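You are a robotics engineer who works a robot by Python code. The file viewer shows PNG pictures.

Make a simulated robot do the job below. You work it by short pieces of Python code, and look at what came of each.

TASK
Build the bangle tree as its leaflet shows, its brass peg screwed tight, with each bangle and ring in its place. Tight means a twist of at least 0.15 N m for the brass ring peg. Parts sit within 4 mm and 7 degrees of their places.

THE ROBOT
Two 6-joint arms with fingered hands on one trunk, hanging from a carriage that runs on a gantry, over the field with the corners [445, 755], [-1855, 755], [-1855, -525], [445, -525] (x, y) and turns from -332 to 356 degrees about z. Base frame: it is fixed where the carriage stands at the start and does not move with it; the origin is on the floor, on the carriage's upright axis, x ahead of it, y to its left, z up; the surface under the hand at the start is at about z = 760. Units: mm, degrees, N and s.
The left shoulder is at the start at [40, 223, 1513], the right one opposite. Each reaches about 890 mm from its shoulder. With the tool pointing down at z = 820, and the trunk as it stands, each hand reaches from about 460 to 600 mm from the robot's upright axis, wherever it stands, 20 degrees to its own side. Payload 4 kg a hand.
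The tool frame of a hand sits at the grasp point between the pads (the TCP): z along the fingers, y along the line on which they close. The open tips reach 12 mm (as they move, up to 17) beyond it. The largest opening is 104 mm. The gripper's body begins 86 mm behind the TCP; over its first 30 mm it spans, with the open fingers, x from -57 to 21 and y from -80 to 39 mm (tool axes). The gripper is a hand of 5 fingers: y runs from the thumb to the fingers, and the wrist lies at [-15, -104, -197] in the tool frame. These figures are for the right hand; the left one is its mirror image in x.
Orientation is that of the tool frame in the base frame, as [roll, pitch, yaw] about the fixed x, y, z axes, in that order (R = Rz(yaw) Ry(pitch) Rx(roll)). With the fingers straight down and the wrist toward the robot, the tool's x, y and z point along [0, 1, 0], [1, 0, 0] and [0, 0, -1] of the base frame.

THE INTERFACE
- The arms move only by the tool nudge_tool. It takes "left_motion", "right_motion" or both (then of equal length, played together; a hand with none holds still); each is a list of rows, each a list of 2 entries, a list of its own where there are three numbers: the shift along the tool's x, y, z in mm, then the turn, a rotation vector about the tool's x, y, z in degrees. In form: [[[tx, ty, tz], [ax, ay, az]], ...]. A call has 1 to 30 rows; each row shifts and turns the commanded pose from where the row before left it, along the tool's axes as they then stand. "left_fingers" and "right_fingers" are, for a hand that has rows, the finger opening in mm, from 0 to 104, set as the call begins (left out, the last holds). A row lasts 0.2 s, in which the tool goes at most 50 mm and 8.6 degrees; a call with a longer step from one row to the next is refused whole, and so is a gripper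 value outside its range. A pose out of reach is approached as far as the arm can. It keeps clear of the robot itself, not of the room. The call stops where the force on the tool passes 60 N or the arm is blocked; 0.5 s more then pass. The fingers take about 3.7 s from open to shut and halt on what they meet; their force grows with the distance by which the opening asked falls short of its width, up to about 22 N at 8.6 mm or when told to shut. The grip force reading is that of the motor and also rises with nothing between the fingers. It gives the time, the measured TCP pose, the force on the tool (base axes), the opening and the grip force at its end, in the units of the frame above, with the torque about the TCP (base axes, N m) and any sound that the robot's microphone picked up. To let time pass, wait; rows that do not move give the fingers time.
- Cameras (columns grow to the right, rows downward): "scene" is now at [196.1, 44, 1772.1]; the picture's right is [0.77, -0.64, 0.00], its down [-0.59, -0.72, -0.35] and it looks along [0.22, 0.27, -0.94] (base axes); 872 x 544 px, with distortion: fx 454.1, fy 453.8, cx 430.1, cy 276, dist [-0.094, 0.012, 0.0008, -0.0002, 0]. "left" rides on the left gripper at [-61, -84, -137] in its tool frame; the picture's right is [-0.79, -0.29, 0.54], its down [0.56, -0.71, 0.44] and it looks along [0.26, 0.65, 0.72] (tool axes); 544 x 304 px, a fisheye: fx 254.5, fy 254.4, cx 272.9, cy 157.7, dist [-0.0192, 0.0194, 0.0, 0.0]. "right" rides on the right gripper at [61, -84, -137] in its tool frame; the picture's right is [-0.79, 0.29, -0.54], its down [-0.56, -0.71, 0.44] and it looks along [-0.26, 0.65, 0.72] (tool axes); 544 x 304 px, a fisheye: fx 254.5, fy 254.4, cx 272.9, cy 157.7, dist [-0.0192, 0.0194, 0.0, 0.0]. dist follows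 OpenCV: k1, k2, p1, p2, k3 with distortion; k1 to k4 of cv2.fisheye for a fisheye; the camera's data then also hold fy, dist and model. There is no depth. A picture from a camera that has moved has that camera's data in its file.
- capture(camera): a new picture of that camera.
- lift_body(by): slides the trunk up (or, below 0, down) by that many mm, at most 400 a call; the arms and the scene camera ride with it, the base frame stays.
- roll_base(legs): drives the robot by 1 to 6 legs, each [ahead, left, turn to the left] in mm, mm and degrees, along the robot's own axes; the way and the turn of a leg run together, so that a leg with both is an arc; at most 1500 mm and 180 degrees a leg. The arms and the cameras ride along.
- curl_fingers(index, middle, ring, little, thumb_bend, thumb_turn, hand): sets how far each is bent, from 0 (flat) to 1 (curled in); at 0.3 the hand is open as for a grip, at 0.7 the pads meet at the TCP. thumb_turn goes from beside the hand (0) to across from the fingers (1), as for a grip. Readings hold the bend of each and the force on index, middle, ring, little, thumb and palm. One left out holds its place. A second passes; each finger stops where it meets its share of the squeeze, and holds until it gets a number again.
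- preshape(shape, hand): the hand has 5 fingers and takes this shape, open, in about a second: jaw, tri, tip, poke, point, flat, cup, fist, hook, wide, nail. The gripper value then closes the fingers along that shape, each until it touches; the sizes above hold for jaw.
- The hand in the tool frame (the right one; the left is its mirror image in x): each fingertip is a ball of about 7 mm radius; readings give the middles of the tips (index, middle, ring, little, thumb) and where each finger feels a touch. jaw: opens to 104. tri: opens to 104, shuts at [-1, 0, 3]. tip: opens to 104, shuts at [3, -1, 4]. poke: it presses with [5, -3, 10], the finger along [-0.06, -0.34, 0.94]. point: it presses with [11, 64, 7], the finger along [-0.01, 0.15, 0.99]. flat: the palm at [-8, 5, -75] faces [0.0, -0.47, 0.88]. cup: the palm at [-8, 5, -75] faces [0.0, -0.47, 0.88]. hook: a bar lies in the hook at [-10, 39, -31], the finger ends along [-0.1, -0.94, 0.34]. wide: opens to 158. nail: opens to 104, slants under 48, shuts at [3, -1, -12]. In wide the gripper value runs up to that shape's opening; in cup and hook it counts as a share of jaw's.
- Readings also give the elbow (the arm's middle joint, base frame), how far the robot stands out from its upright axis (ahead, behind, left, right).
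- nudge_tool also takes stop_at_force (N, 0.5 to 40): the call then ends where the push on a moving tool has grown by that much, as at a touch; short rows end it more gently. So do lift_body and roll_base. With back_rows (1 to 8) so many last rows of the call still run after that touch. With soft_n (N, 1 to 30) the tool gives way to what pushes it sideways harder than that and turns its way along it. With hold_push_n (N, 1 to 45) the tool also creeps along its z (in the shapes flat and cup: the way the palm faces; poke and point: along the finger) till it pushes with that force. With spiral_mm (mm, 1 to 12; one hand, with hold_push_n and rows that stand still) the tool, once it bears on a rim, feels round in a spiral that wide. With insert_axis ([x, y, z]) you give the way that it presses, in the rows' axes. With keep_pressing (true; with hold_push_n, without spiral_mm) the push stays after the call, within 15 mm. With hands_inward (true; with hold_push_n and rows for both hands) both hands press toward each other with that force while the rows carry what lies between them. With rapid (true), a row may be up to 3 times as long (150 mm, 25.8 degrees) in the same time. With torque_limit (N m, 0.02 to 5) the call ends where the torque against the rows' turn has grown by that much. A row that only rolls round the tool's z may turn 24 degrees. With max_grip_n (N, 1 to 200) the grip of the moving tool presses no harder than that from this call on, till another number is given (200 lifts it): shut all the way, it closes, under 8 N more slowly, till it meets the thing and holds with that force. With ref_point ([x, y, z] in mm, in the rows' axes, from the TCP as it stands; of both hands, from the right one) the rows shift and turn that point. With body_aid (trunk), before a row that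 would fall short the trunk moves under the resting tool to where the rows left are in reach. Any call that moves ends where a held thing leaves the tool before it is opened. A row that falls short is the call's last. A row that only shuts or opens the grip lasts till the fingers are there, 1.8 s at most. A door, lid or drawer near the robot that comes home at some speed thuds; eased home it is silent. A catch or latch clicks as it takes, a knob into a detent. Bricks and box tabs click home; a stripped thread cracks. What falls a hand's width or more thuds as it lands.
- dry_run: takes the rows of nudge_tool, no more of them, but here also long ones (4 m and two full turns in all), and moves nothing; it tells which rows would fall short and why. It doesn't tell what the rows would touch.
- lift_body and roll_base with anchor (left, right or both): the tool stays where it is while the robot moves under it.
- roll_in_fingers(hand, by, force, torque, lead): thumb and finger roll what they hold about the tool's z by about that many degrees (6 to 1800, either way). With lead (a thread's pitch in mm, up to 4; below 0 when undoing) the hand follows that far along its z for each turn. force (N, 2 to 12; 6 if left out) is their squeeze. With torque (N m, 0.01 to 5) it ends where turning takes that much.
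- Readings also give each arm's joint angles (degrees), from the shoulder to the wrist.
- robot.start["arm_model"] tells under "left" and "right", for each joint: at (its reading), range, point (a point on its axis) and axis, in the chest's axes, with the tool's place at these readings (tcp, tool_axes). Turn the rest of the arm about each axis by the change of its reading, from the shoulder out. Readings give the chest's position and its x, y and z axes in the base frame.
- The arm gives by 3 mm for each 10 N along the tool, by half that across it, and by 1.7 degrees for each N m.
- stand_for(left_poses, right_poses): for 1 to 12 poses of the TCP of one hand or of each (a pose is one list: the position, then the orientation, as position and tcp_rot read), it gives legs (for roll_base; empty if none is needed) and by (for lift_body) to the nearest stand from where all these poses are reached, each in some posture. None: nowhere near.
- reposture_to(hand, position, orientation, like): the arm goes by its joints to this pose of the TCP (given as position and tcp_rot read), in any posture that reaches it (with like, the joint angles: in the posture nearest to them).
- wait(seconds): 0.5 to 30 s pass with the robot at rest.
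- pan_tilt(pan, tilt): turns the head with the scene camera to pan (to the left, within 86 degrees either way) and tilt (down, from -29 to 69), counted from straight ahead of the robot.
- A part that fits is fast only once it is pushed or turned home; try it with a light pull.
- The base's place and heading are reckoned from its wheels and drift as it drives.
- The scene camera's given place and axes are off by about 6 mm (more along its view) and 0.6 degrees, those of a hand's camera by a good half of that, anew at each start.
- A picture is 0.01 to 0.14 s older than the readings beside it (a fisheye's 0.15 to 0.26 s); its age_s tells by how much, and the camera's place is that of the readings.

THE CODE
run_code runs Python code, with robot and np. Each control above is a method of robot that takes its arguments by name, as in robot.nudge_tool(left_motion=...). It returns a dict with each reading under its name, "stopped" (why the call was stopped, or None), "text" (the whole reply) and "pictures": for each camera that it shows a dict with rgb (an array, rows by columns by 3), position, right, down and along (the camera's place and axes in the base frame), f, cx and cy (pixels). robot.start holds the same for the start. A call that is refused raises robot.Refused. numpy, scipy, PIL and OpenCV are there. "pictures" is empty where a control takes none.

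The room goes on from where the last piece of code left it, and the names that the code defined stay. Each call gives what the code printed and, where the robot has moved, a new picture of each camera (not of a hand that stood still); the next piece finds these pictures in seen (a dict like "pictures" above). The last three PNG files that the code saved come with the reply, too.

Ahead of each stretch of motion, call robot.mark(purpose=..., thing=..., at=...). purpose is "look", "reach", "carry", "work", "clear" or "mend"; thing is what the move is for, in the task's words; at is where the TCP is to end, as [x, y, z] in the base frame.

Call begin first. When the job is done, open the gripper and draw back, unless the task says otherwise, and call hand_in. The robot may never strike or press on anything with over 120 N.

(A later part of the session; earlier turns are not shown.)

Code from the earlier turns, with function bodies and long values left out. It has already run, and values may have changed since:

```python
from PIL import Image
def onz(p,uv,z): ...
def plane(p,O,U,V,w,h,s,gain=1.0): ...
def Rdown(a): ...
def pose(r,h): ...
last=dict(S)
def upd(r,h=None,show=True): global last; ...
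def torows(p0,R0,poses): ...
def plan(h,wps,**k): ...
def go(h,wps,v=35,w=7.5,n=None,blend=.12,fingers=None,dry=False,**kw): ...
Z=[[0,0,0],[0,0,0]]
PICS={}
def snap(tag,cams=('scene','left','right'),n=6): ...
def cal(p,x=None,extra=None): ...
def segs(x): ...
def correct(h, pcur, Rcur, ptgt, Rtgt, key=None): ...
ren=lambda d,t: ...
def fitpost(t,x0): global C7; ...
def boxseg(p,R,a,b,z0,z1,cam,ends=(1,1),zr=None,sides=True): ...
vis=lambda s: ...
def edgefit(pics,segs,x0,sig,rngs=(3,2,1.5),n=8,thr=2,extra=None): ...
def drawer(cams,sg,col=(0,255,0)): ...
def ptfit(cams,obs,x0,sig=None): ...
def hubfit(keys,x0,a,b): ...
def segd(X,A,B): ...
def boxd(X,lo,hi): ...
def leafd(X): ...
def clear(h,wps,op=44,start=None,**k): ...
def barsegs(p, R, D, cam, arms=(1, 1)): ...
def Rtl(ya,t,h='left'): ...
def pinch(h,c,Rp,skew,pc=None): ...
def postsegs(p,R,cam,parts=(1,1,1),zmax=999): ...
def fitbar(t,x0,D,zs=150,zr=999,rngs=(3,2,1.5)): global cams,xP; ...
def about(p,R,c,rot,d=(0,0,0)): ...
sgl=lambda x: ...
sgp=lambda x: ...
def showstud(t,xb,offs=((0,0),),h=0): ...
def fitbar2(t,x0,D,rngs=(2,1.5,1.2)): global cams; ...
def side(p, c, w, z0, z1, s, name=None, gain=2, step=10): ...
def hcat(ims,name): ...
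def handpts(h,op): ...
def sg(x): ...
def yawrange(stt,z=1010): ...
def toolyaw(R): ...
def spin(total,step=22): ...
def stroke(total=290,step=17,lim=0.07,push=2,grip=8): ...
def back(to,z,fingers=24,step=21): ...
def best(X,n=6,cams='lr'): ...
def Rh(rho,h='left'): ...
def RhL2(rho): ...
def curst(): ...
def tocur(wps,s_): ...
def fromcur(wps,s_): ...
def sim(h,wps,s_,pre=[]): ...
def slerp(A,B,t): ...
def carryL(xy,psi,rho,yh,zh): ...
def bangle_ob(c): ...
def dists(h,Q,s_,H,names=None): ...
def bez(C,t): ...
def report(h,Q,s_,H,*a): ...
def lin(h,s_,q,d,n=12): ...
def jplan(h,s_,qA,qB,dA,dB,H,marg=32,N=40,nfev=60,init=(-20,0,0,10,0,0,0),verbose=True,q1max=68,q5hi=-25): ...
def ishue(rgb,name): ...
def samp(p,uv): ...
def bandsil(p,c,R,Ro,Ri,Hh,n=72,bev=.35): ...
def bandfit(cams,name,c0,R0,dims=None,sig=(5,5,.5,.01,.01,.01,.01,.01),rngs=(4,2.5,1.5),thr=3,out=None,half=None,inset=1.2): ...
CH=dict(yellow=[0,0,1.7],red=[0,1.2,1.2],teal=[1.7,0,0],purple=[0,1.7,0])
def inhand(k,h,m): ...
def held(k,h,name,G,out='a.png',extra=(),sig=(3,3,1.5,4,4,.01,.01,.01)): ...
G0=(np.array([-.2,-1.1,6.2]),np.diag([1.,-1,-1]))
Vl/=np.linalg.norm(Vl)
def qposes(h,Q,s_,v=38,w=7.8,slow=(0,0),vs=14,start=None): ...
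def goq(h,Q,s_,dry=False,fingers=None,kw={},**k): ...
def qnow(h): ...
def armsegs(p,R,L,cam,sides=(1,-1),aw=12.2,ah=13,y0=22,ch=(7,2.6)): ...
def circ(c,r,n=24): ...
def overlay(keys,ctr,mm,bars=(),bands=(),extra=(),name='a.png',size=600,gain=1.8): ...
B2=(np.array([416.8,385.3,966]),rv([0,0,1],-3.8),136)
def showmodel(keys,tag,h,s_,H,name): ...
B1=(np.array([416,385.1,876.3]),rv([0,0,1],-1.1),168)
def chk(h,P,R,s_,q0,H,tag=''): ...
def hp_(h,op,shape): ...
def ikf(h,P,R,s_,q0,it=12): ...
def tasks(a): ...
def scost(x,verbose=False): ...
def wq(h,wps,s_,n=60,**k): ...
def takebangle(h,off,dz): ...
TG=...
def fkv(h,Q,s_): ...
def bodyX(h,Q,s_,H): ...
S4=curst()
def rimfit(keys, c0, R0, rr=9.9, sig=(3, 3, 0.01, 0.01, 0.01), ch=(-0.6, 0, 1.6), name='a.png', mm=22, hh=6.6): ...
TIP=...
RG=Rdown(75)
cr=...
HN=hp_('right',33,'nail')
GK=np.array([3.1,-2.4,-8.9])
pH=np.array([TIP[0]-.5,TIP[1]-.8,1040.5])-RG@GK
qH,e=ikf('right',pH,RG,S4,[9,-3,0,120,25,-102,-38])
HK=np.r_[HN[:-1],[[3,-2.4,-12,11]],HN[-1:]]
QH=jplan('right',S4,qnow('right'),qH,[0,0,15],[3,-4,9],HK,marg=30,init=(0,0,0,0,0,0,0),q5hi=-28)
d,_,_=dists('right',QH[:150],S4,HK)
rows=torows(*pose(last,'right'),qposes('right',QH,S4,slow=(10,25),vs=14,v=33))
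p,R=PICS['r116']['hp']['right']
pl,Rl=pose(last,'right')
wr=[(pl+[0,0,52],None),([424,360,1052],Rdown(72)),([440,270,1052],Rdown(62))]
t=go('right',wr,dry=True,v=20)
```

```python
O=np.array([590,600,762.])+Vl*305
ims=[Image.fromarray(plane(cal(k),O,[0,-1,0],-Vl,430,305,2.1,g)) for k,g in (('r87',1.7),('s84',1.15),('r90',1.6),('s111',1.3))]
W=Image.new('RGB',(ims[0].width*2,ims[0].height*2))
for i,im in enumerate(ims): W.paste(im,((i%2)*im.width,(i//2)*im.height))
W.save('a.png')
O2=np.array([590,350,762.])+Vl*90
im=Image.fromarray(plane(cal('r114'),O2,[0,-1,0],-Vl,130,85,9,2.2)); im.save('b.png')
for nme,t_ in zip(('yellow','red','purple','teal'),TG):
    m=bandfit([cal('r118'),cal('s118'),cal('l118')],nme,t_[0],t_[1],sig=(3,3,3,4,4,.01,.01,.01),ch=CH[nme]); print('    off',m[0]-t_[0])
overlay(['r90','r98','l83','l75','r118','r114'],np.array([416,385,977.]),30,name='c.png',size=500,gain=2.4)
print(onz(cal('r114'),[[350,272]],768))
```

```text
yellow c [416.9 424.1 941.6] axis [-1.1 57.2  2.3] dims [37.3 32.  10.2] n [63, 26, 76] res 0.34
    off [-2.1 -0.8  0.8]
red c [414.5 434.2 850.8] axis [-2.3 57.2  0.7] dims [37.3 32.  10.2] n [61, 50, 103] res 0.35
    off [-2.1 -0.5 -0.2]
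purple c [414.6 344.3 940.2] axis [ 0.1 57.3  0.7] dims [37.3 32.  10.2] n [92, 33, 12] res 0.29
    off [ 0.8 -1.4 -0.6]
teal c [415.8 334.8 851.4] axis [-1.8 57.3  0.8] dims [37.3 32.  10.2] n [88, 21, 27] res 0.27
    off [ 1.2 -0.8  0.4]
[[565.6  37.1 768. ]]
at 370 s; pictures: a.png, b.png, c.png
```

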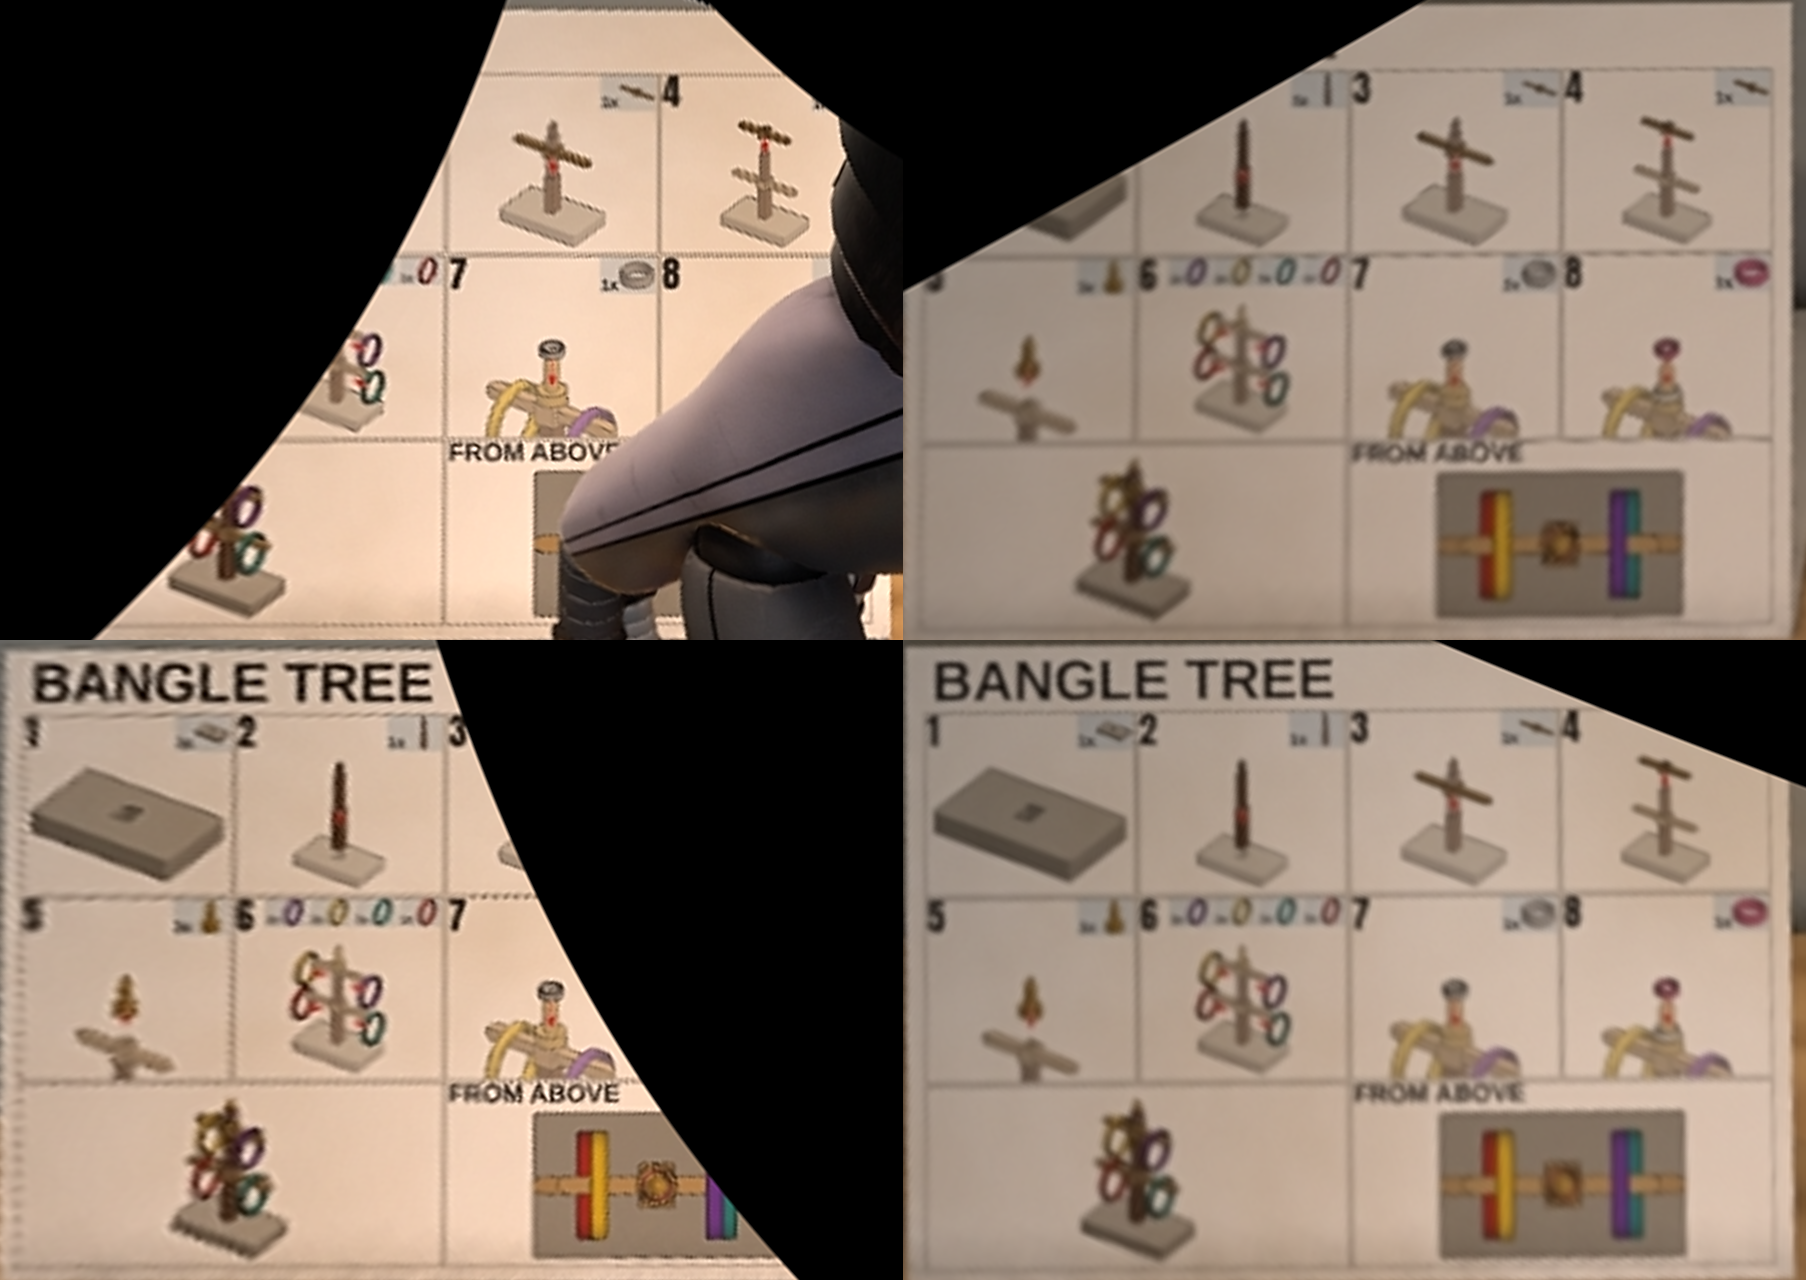

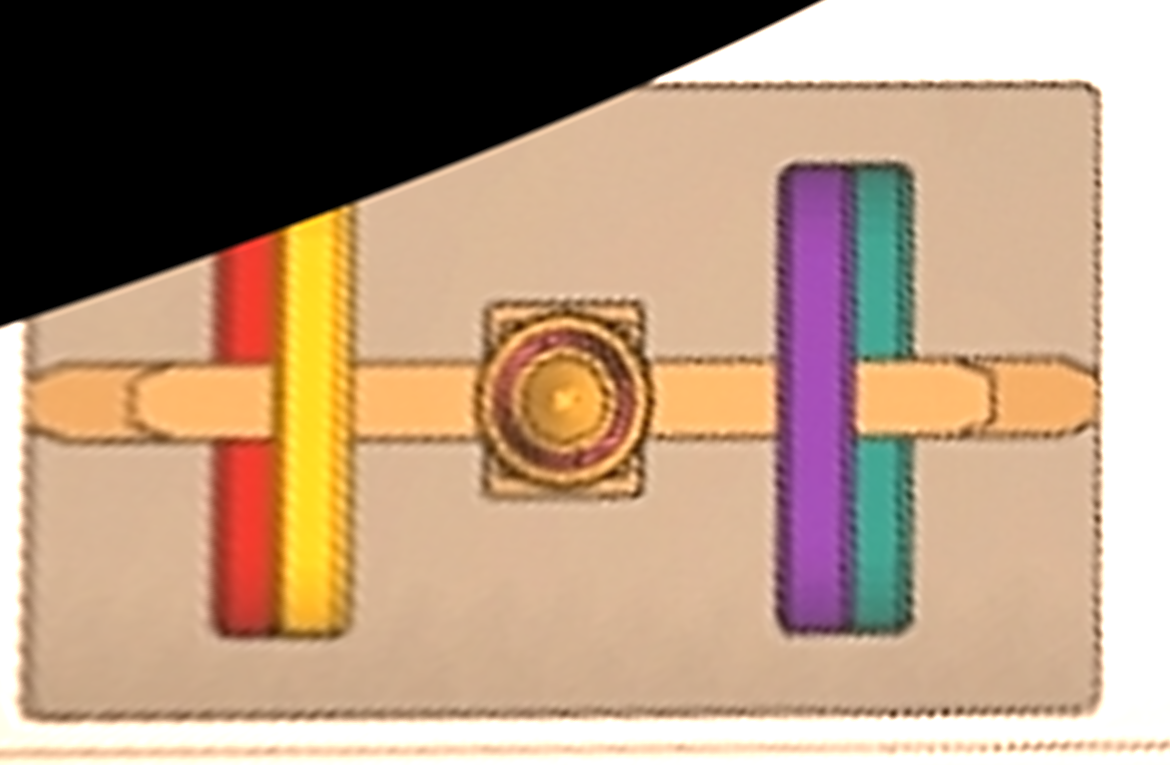

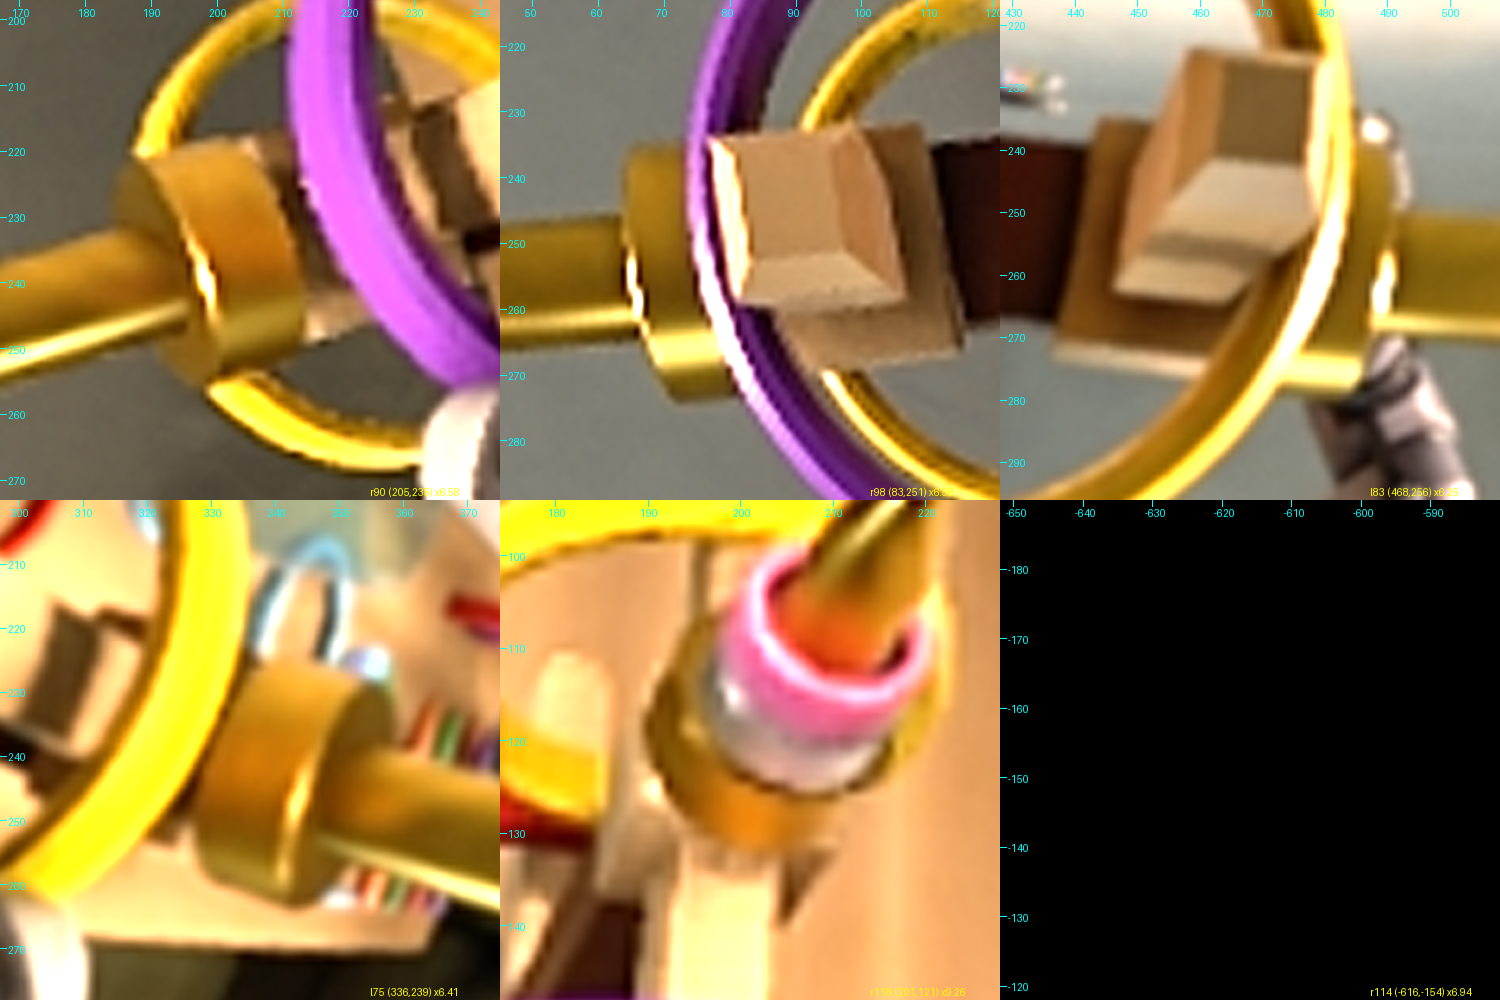

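```python
pl,Rl=pose(last,'left')
wl=[(pl+[-45,35,70],Rl)]; wr=[([440,205,1060],Rdown(58))]
n=10; a=dict(left_motion=plan('left',wl,n=n),right_motion=plan('right',wr,n=n))
t=robot.dry_run(**a)['text']; print(t)
QL=wq('left',wl,curst()); report('left',QL,curst(),hp_('left',88,'tri'))
d,_,_=dists('left',QL,curst(),hp_('left',88,'tri'))
if 'every row' in t and min(v.min() for v in d.values())>20:
    robot.mark(purpose='clear',thing='bangle tree',at=[440,205,1060])
    r=upd(robot.nudge_tool(**a,right_fingers=95))
snap('119',n=6)
overlay(['r119','s119','l119'],np.array([415,385,915.]),150,name='a.png')
```

```text
every row is in reach
left fingertips at the last pose, as now bent (base frame): [[342.0, 556.0, 912.0], [327.0, 553.0, 899.0], [266.0, 603.0, 933.0], [251.0, 607.0, 924.0], [266.0, 545.0, 985.0]]
right fingertips at the last pose, as now bent (base frame): [[445.0, 229.0, 1071.0], [446.0, 197.0, 1107.0], [458.0, 186.0, 1115.0], [470.0, 175.0, 1121.0], [425.0, 184.0, 1072.0]]
  len 90.0 qmin [  0.  -8.   0.  70.  57. -82.  39.] qmax [  9.  -3.   0.  95.  59. -73.  52.]
    {'table': (48, 0, 16), 'cab': (34, 0, 27)}
    [[344, 517, 874], [340, 520, 881], [336, 524, 888], [331, 527, 895], [327, 531, 902], [322, 534, 910], [317, 538, 917], [313, 541, 924], [308, 545, 931], [304, 549, 938], [300, 552, 944]]
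t 372.5 stopped: None
  left position=[299.2, 551.7, 944.2] tcp_rot=[-89.7, 41.1, -170.0] ft_force=[-0.5, -0.3, -0.5] moment=[0.02, 0.02, 0.04] opening=86.9 grasp_force=0.0 finger forces=[0.1, 0.0, 0.1, 0.0, 0.0, 0.0] joint angles=[0.0, -3.0, 0.0, 94.6, 59.2, -82.3, 51.8]
  right position=[441.8, 206.3, 1059.9] tcp_rot=[-179.8, 0.3, 148.2] ft_force=[0.3, 0.1, 0.6] moment=[0.0, -0.01, -0.02] opening=92.8 grasp_force=0.2 finger forces=[0.0, 0.0, 0.0, 0.0, 0.1, 0.0] joint angles=[-21.6, 66.5, 0.0, 131.9, 54.7, -51.9, 5.9]
  > left joints allow a turn about the tool's z of: [90.0, -50.0]
  > right joints allow a turn about the tool's z of: [120.0, -70.0]
at 373 s; pictures: scene, right, left, a.png
```

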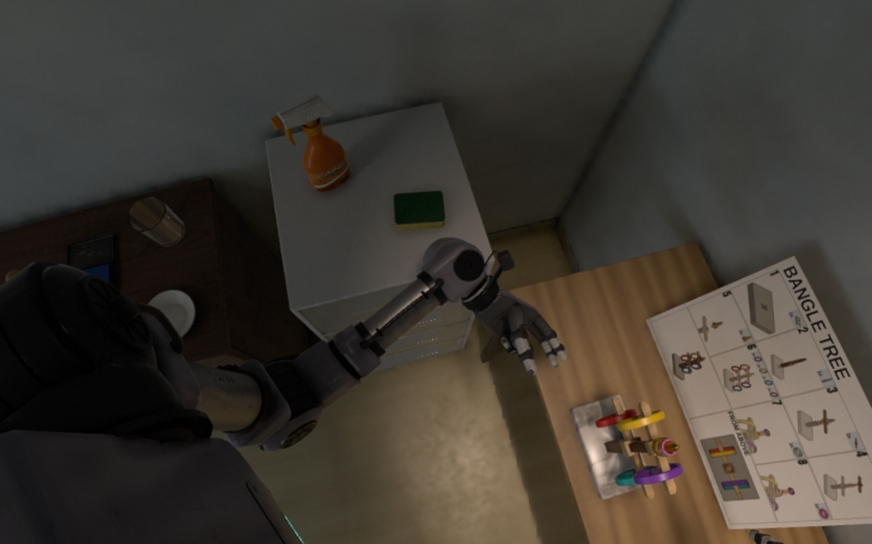

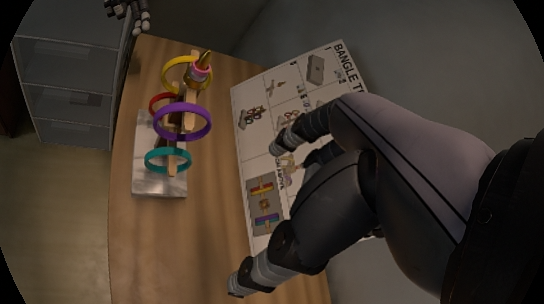

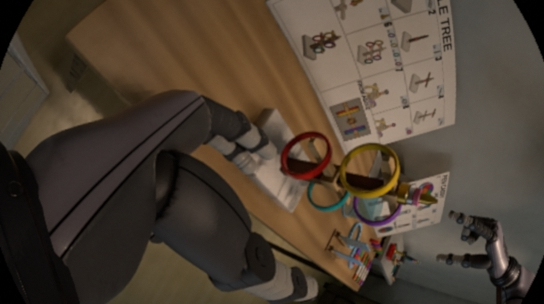

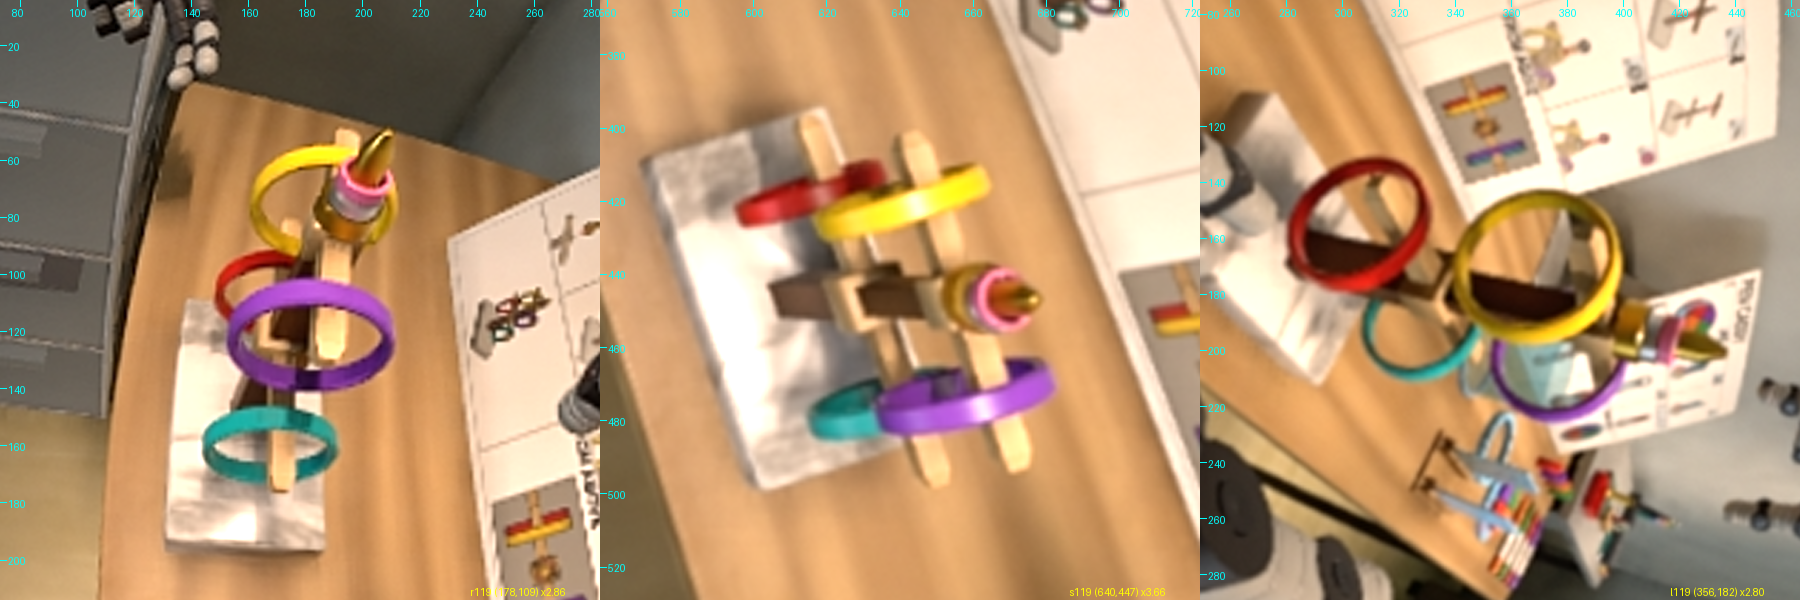

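Request:
hand_in()

```text
Handed in.
```

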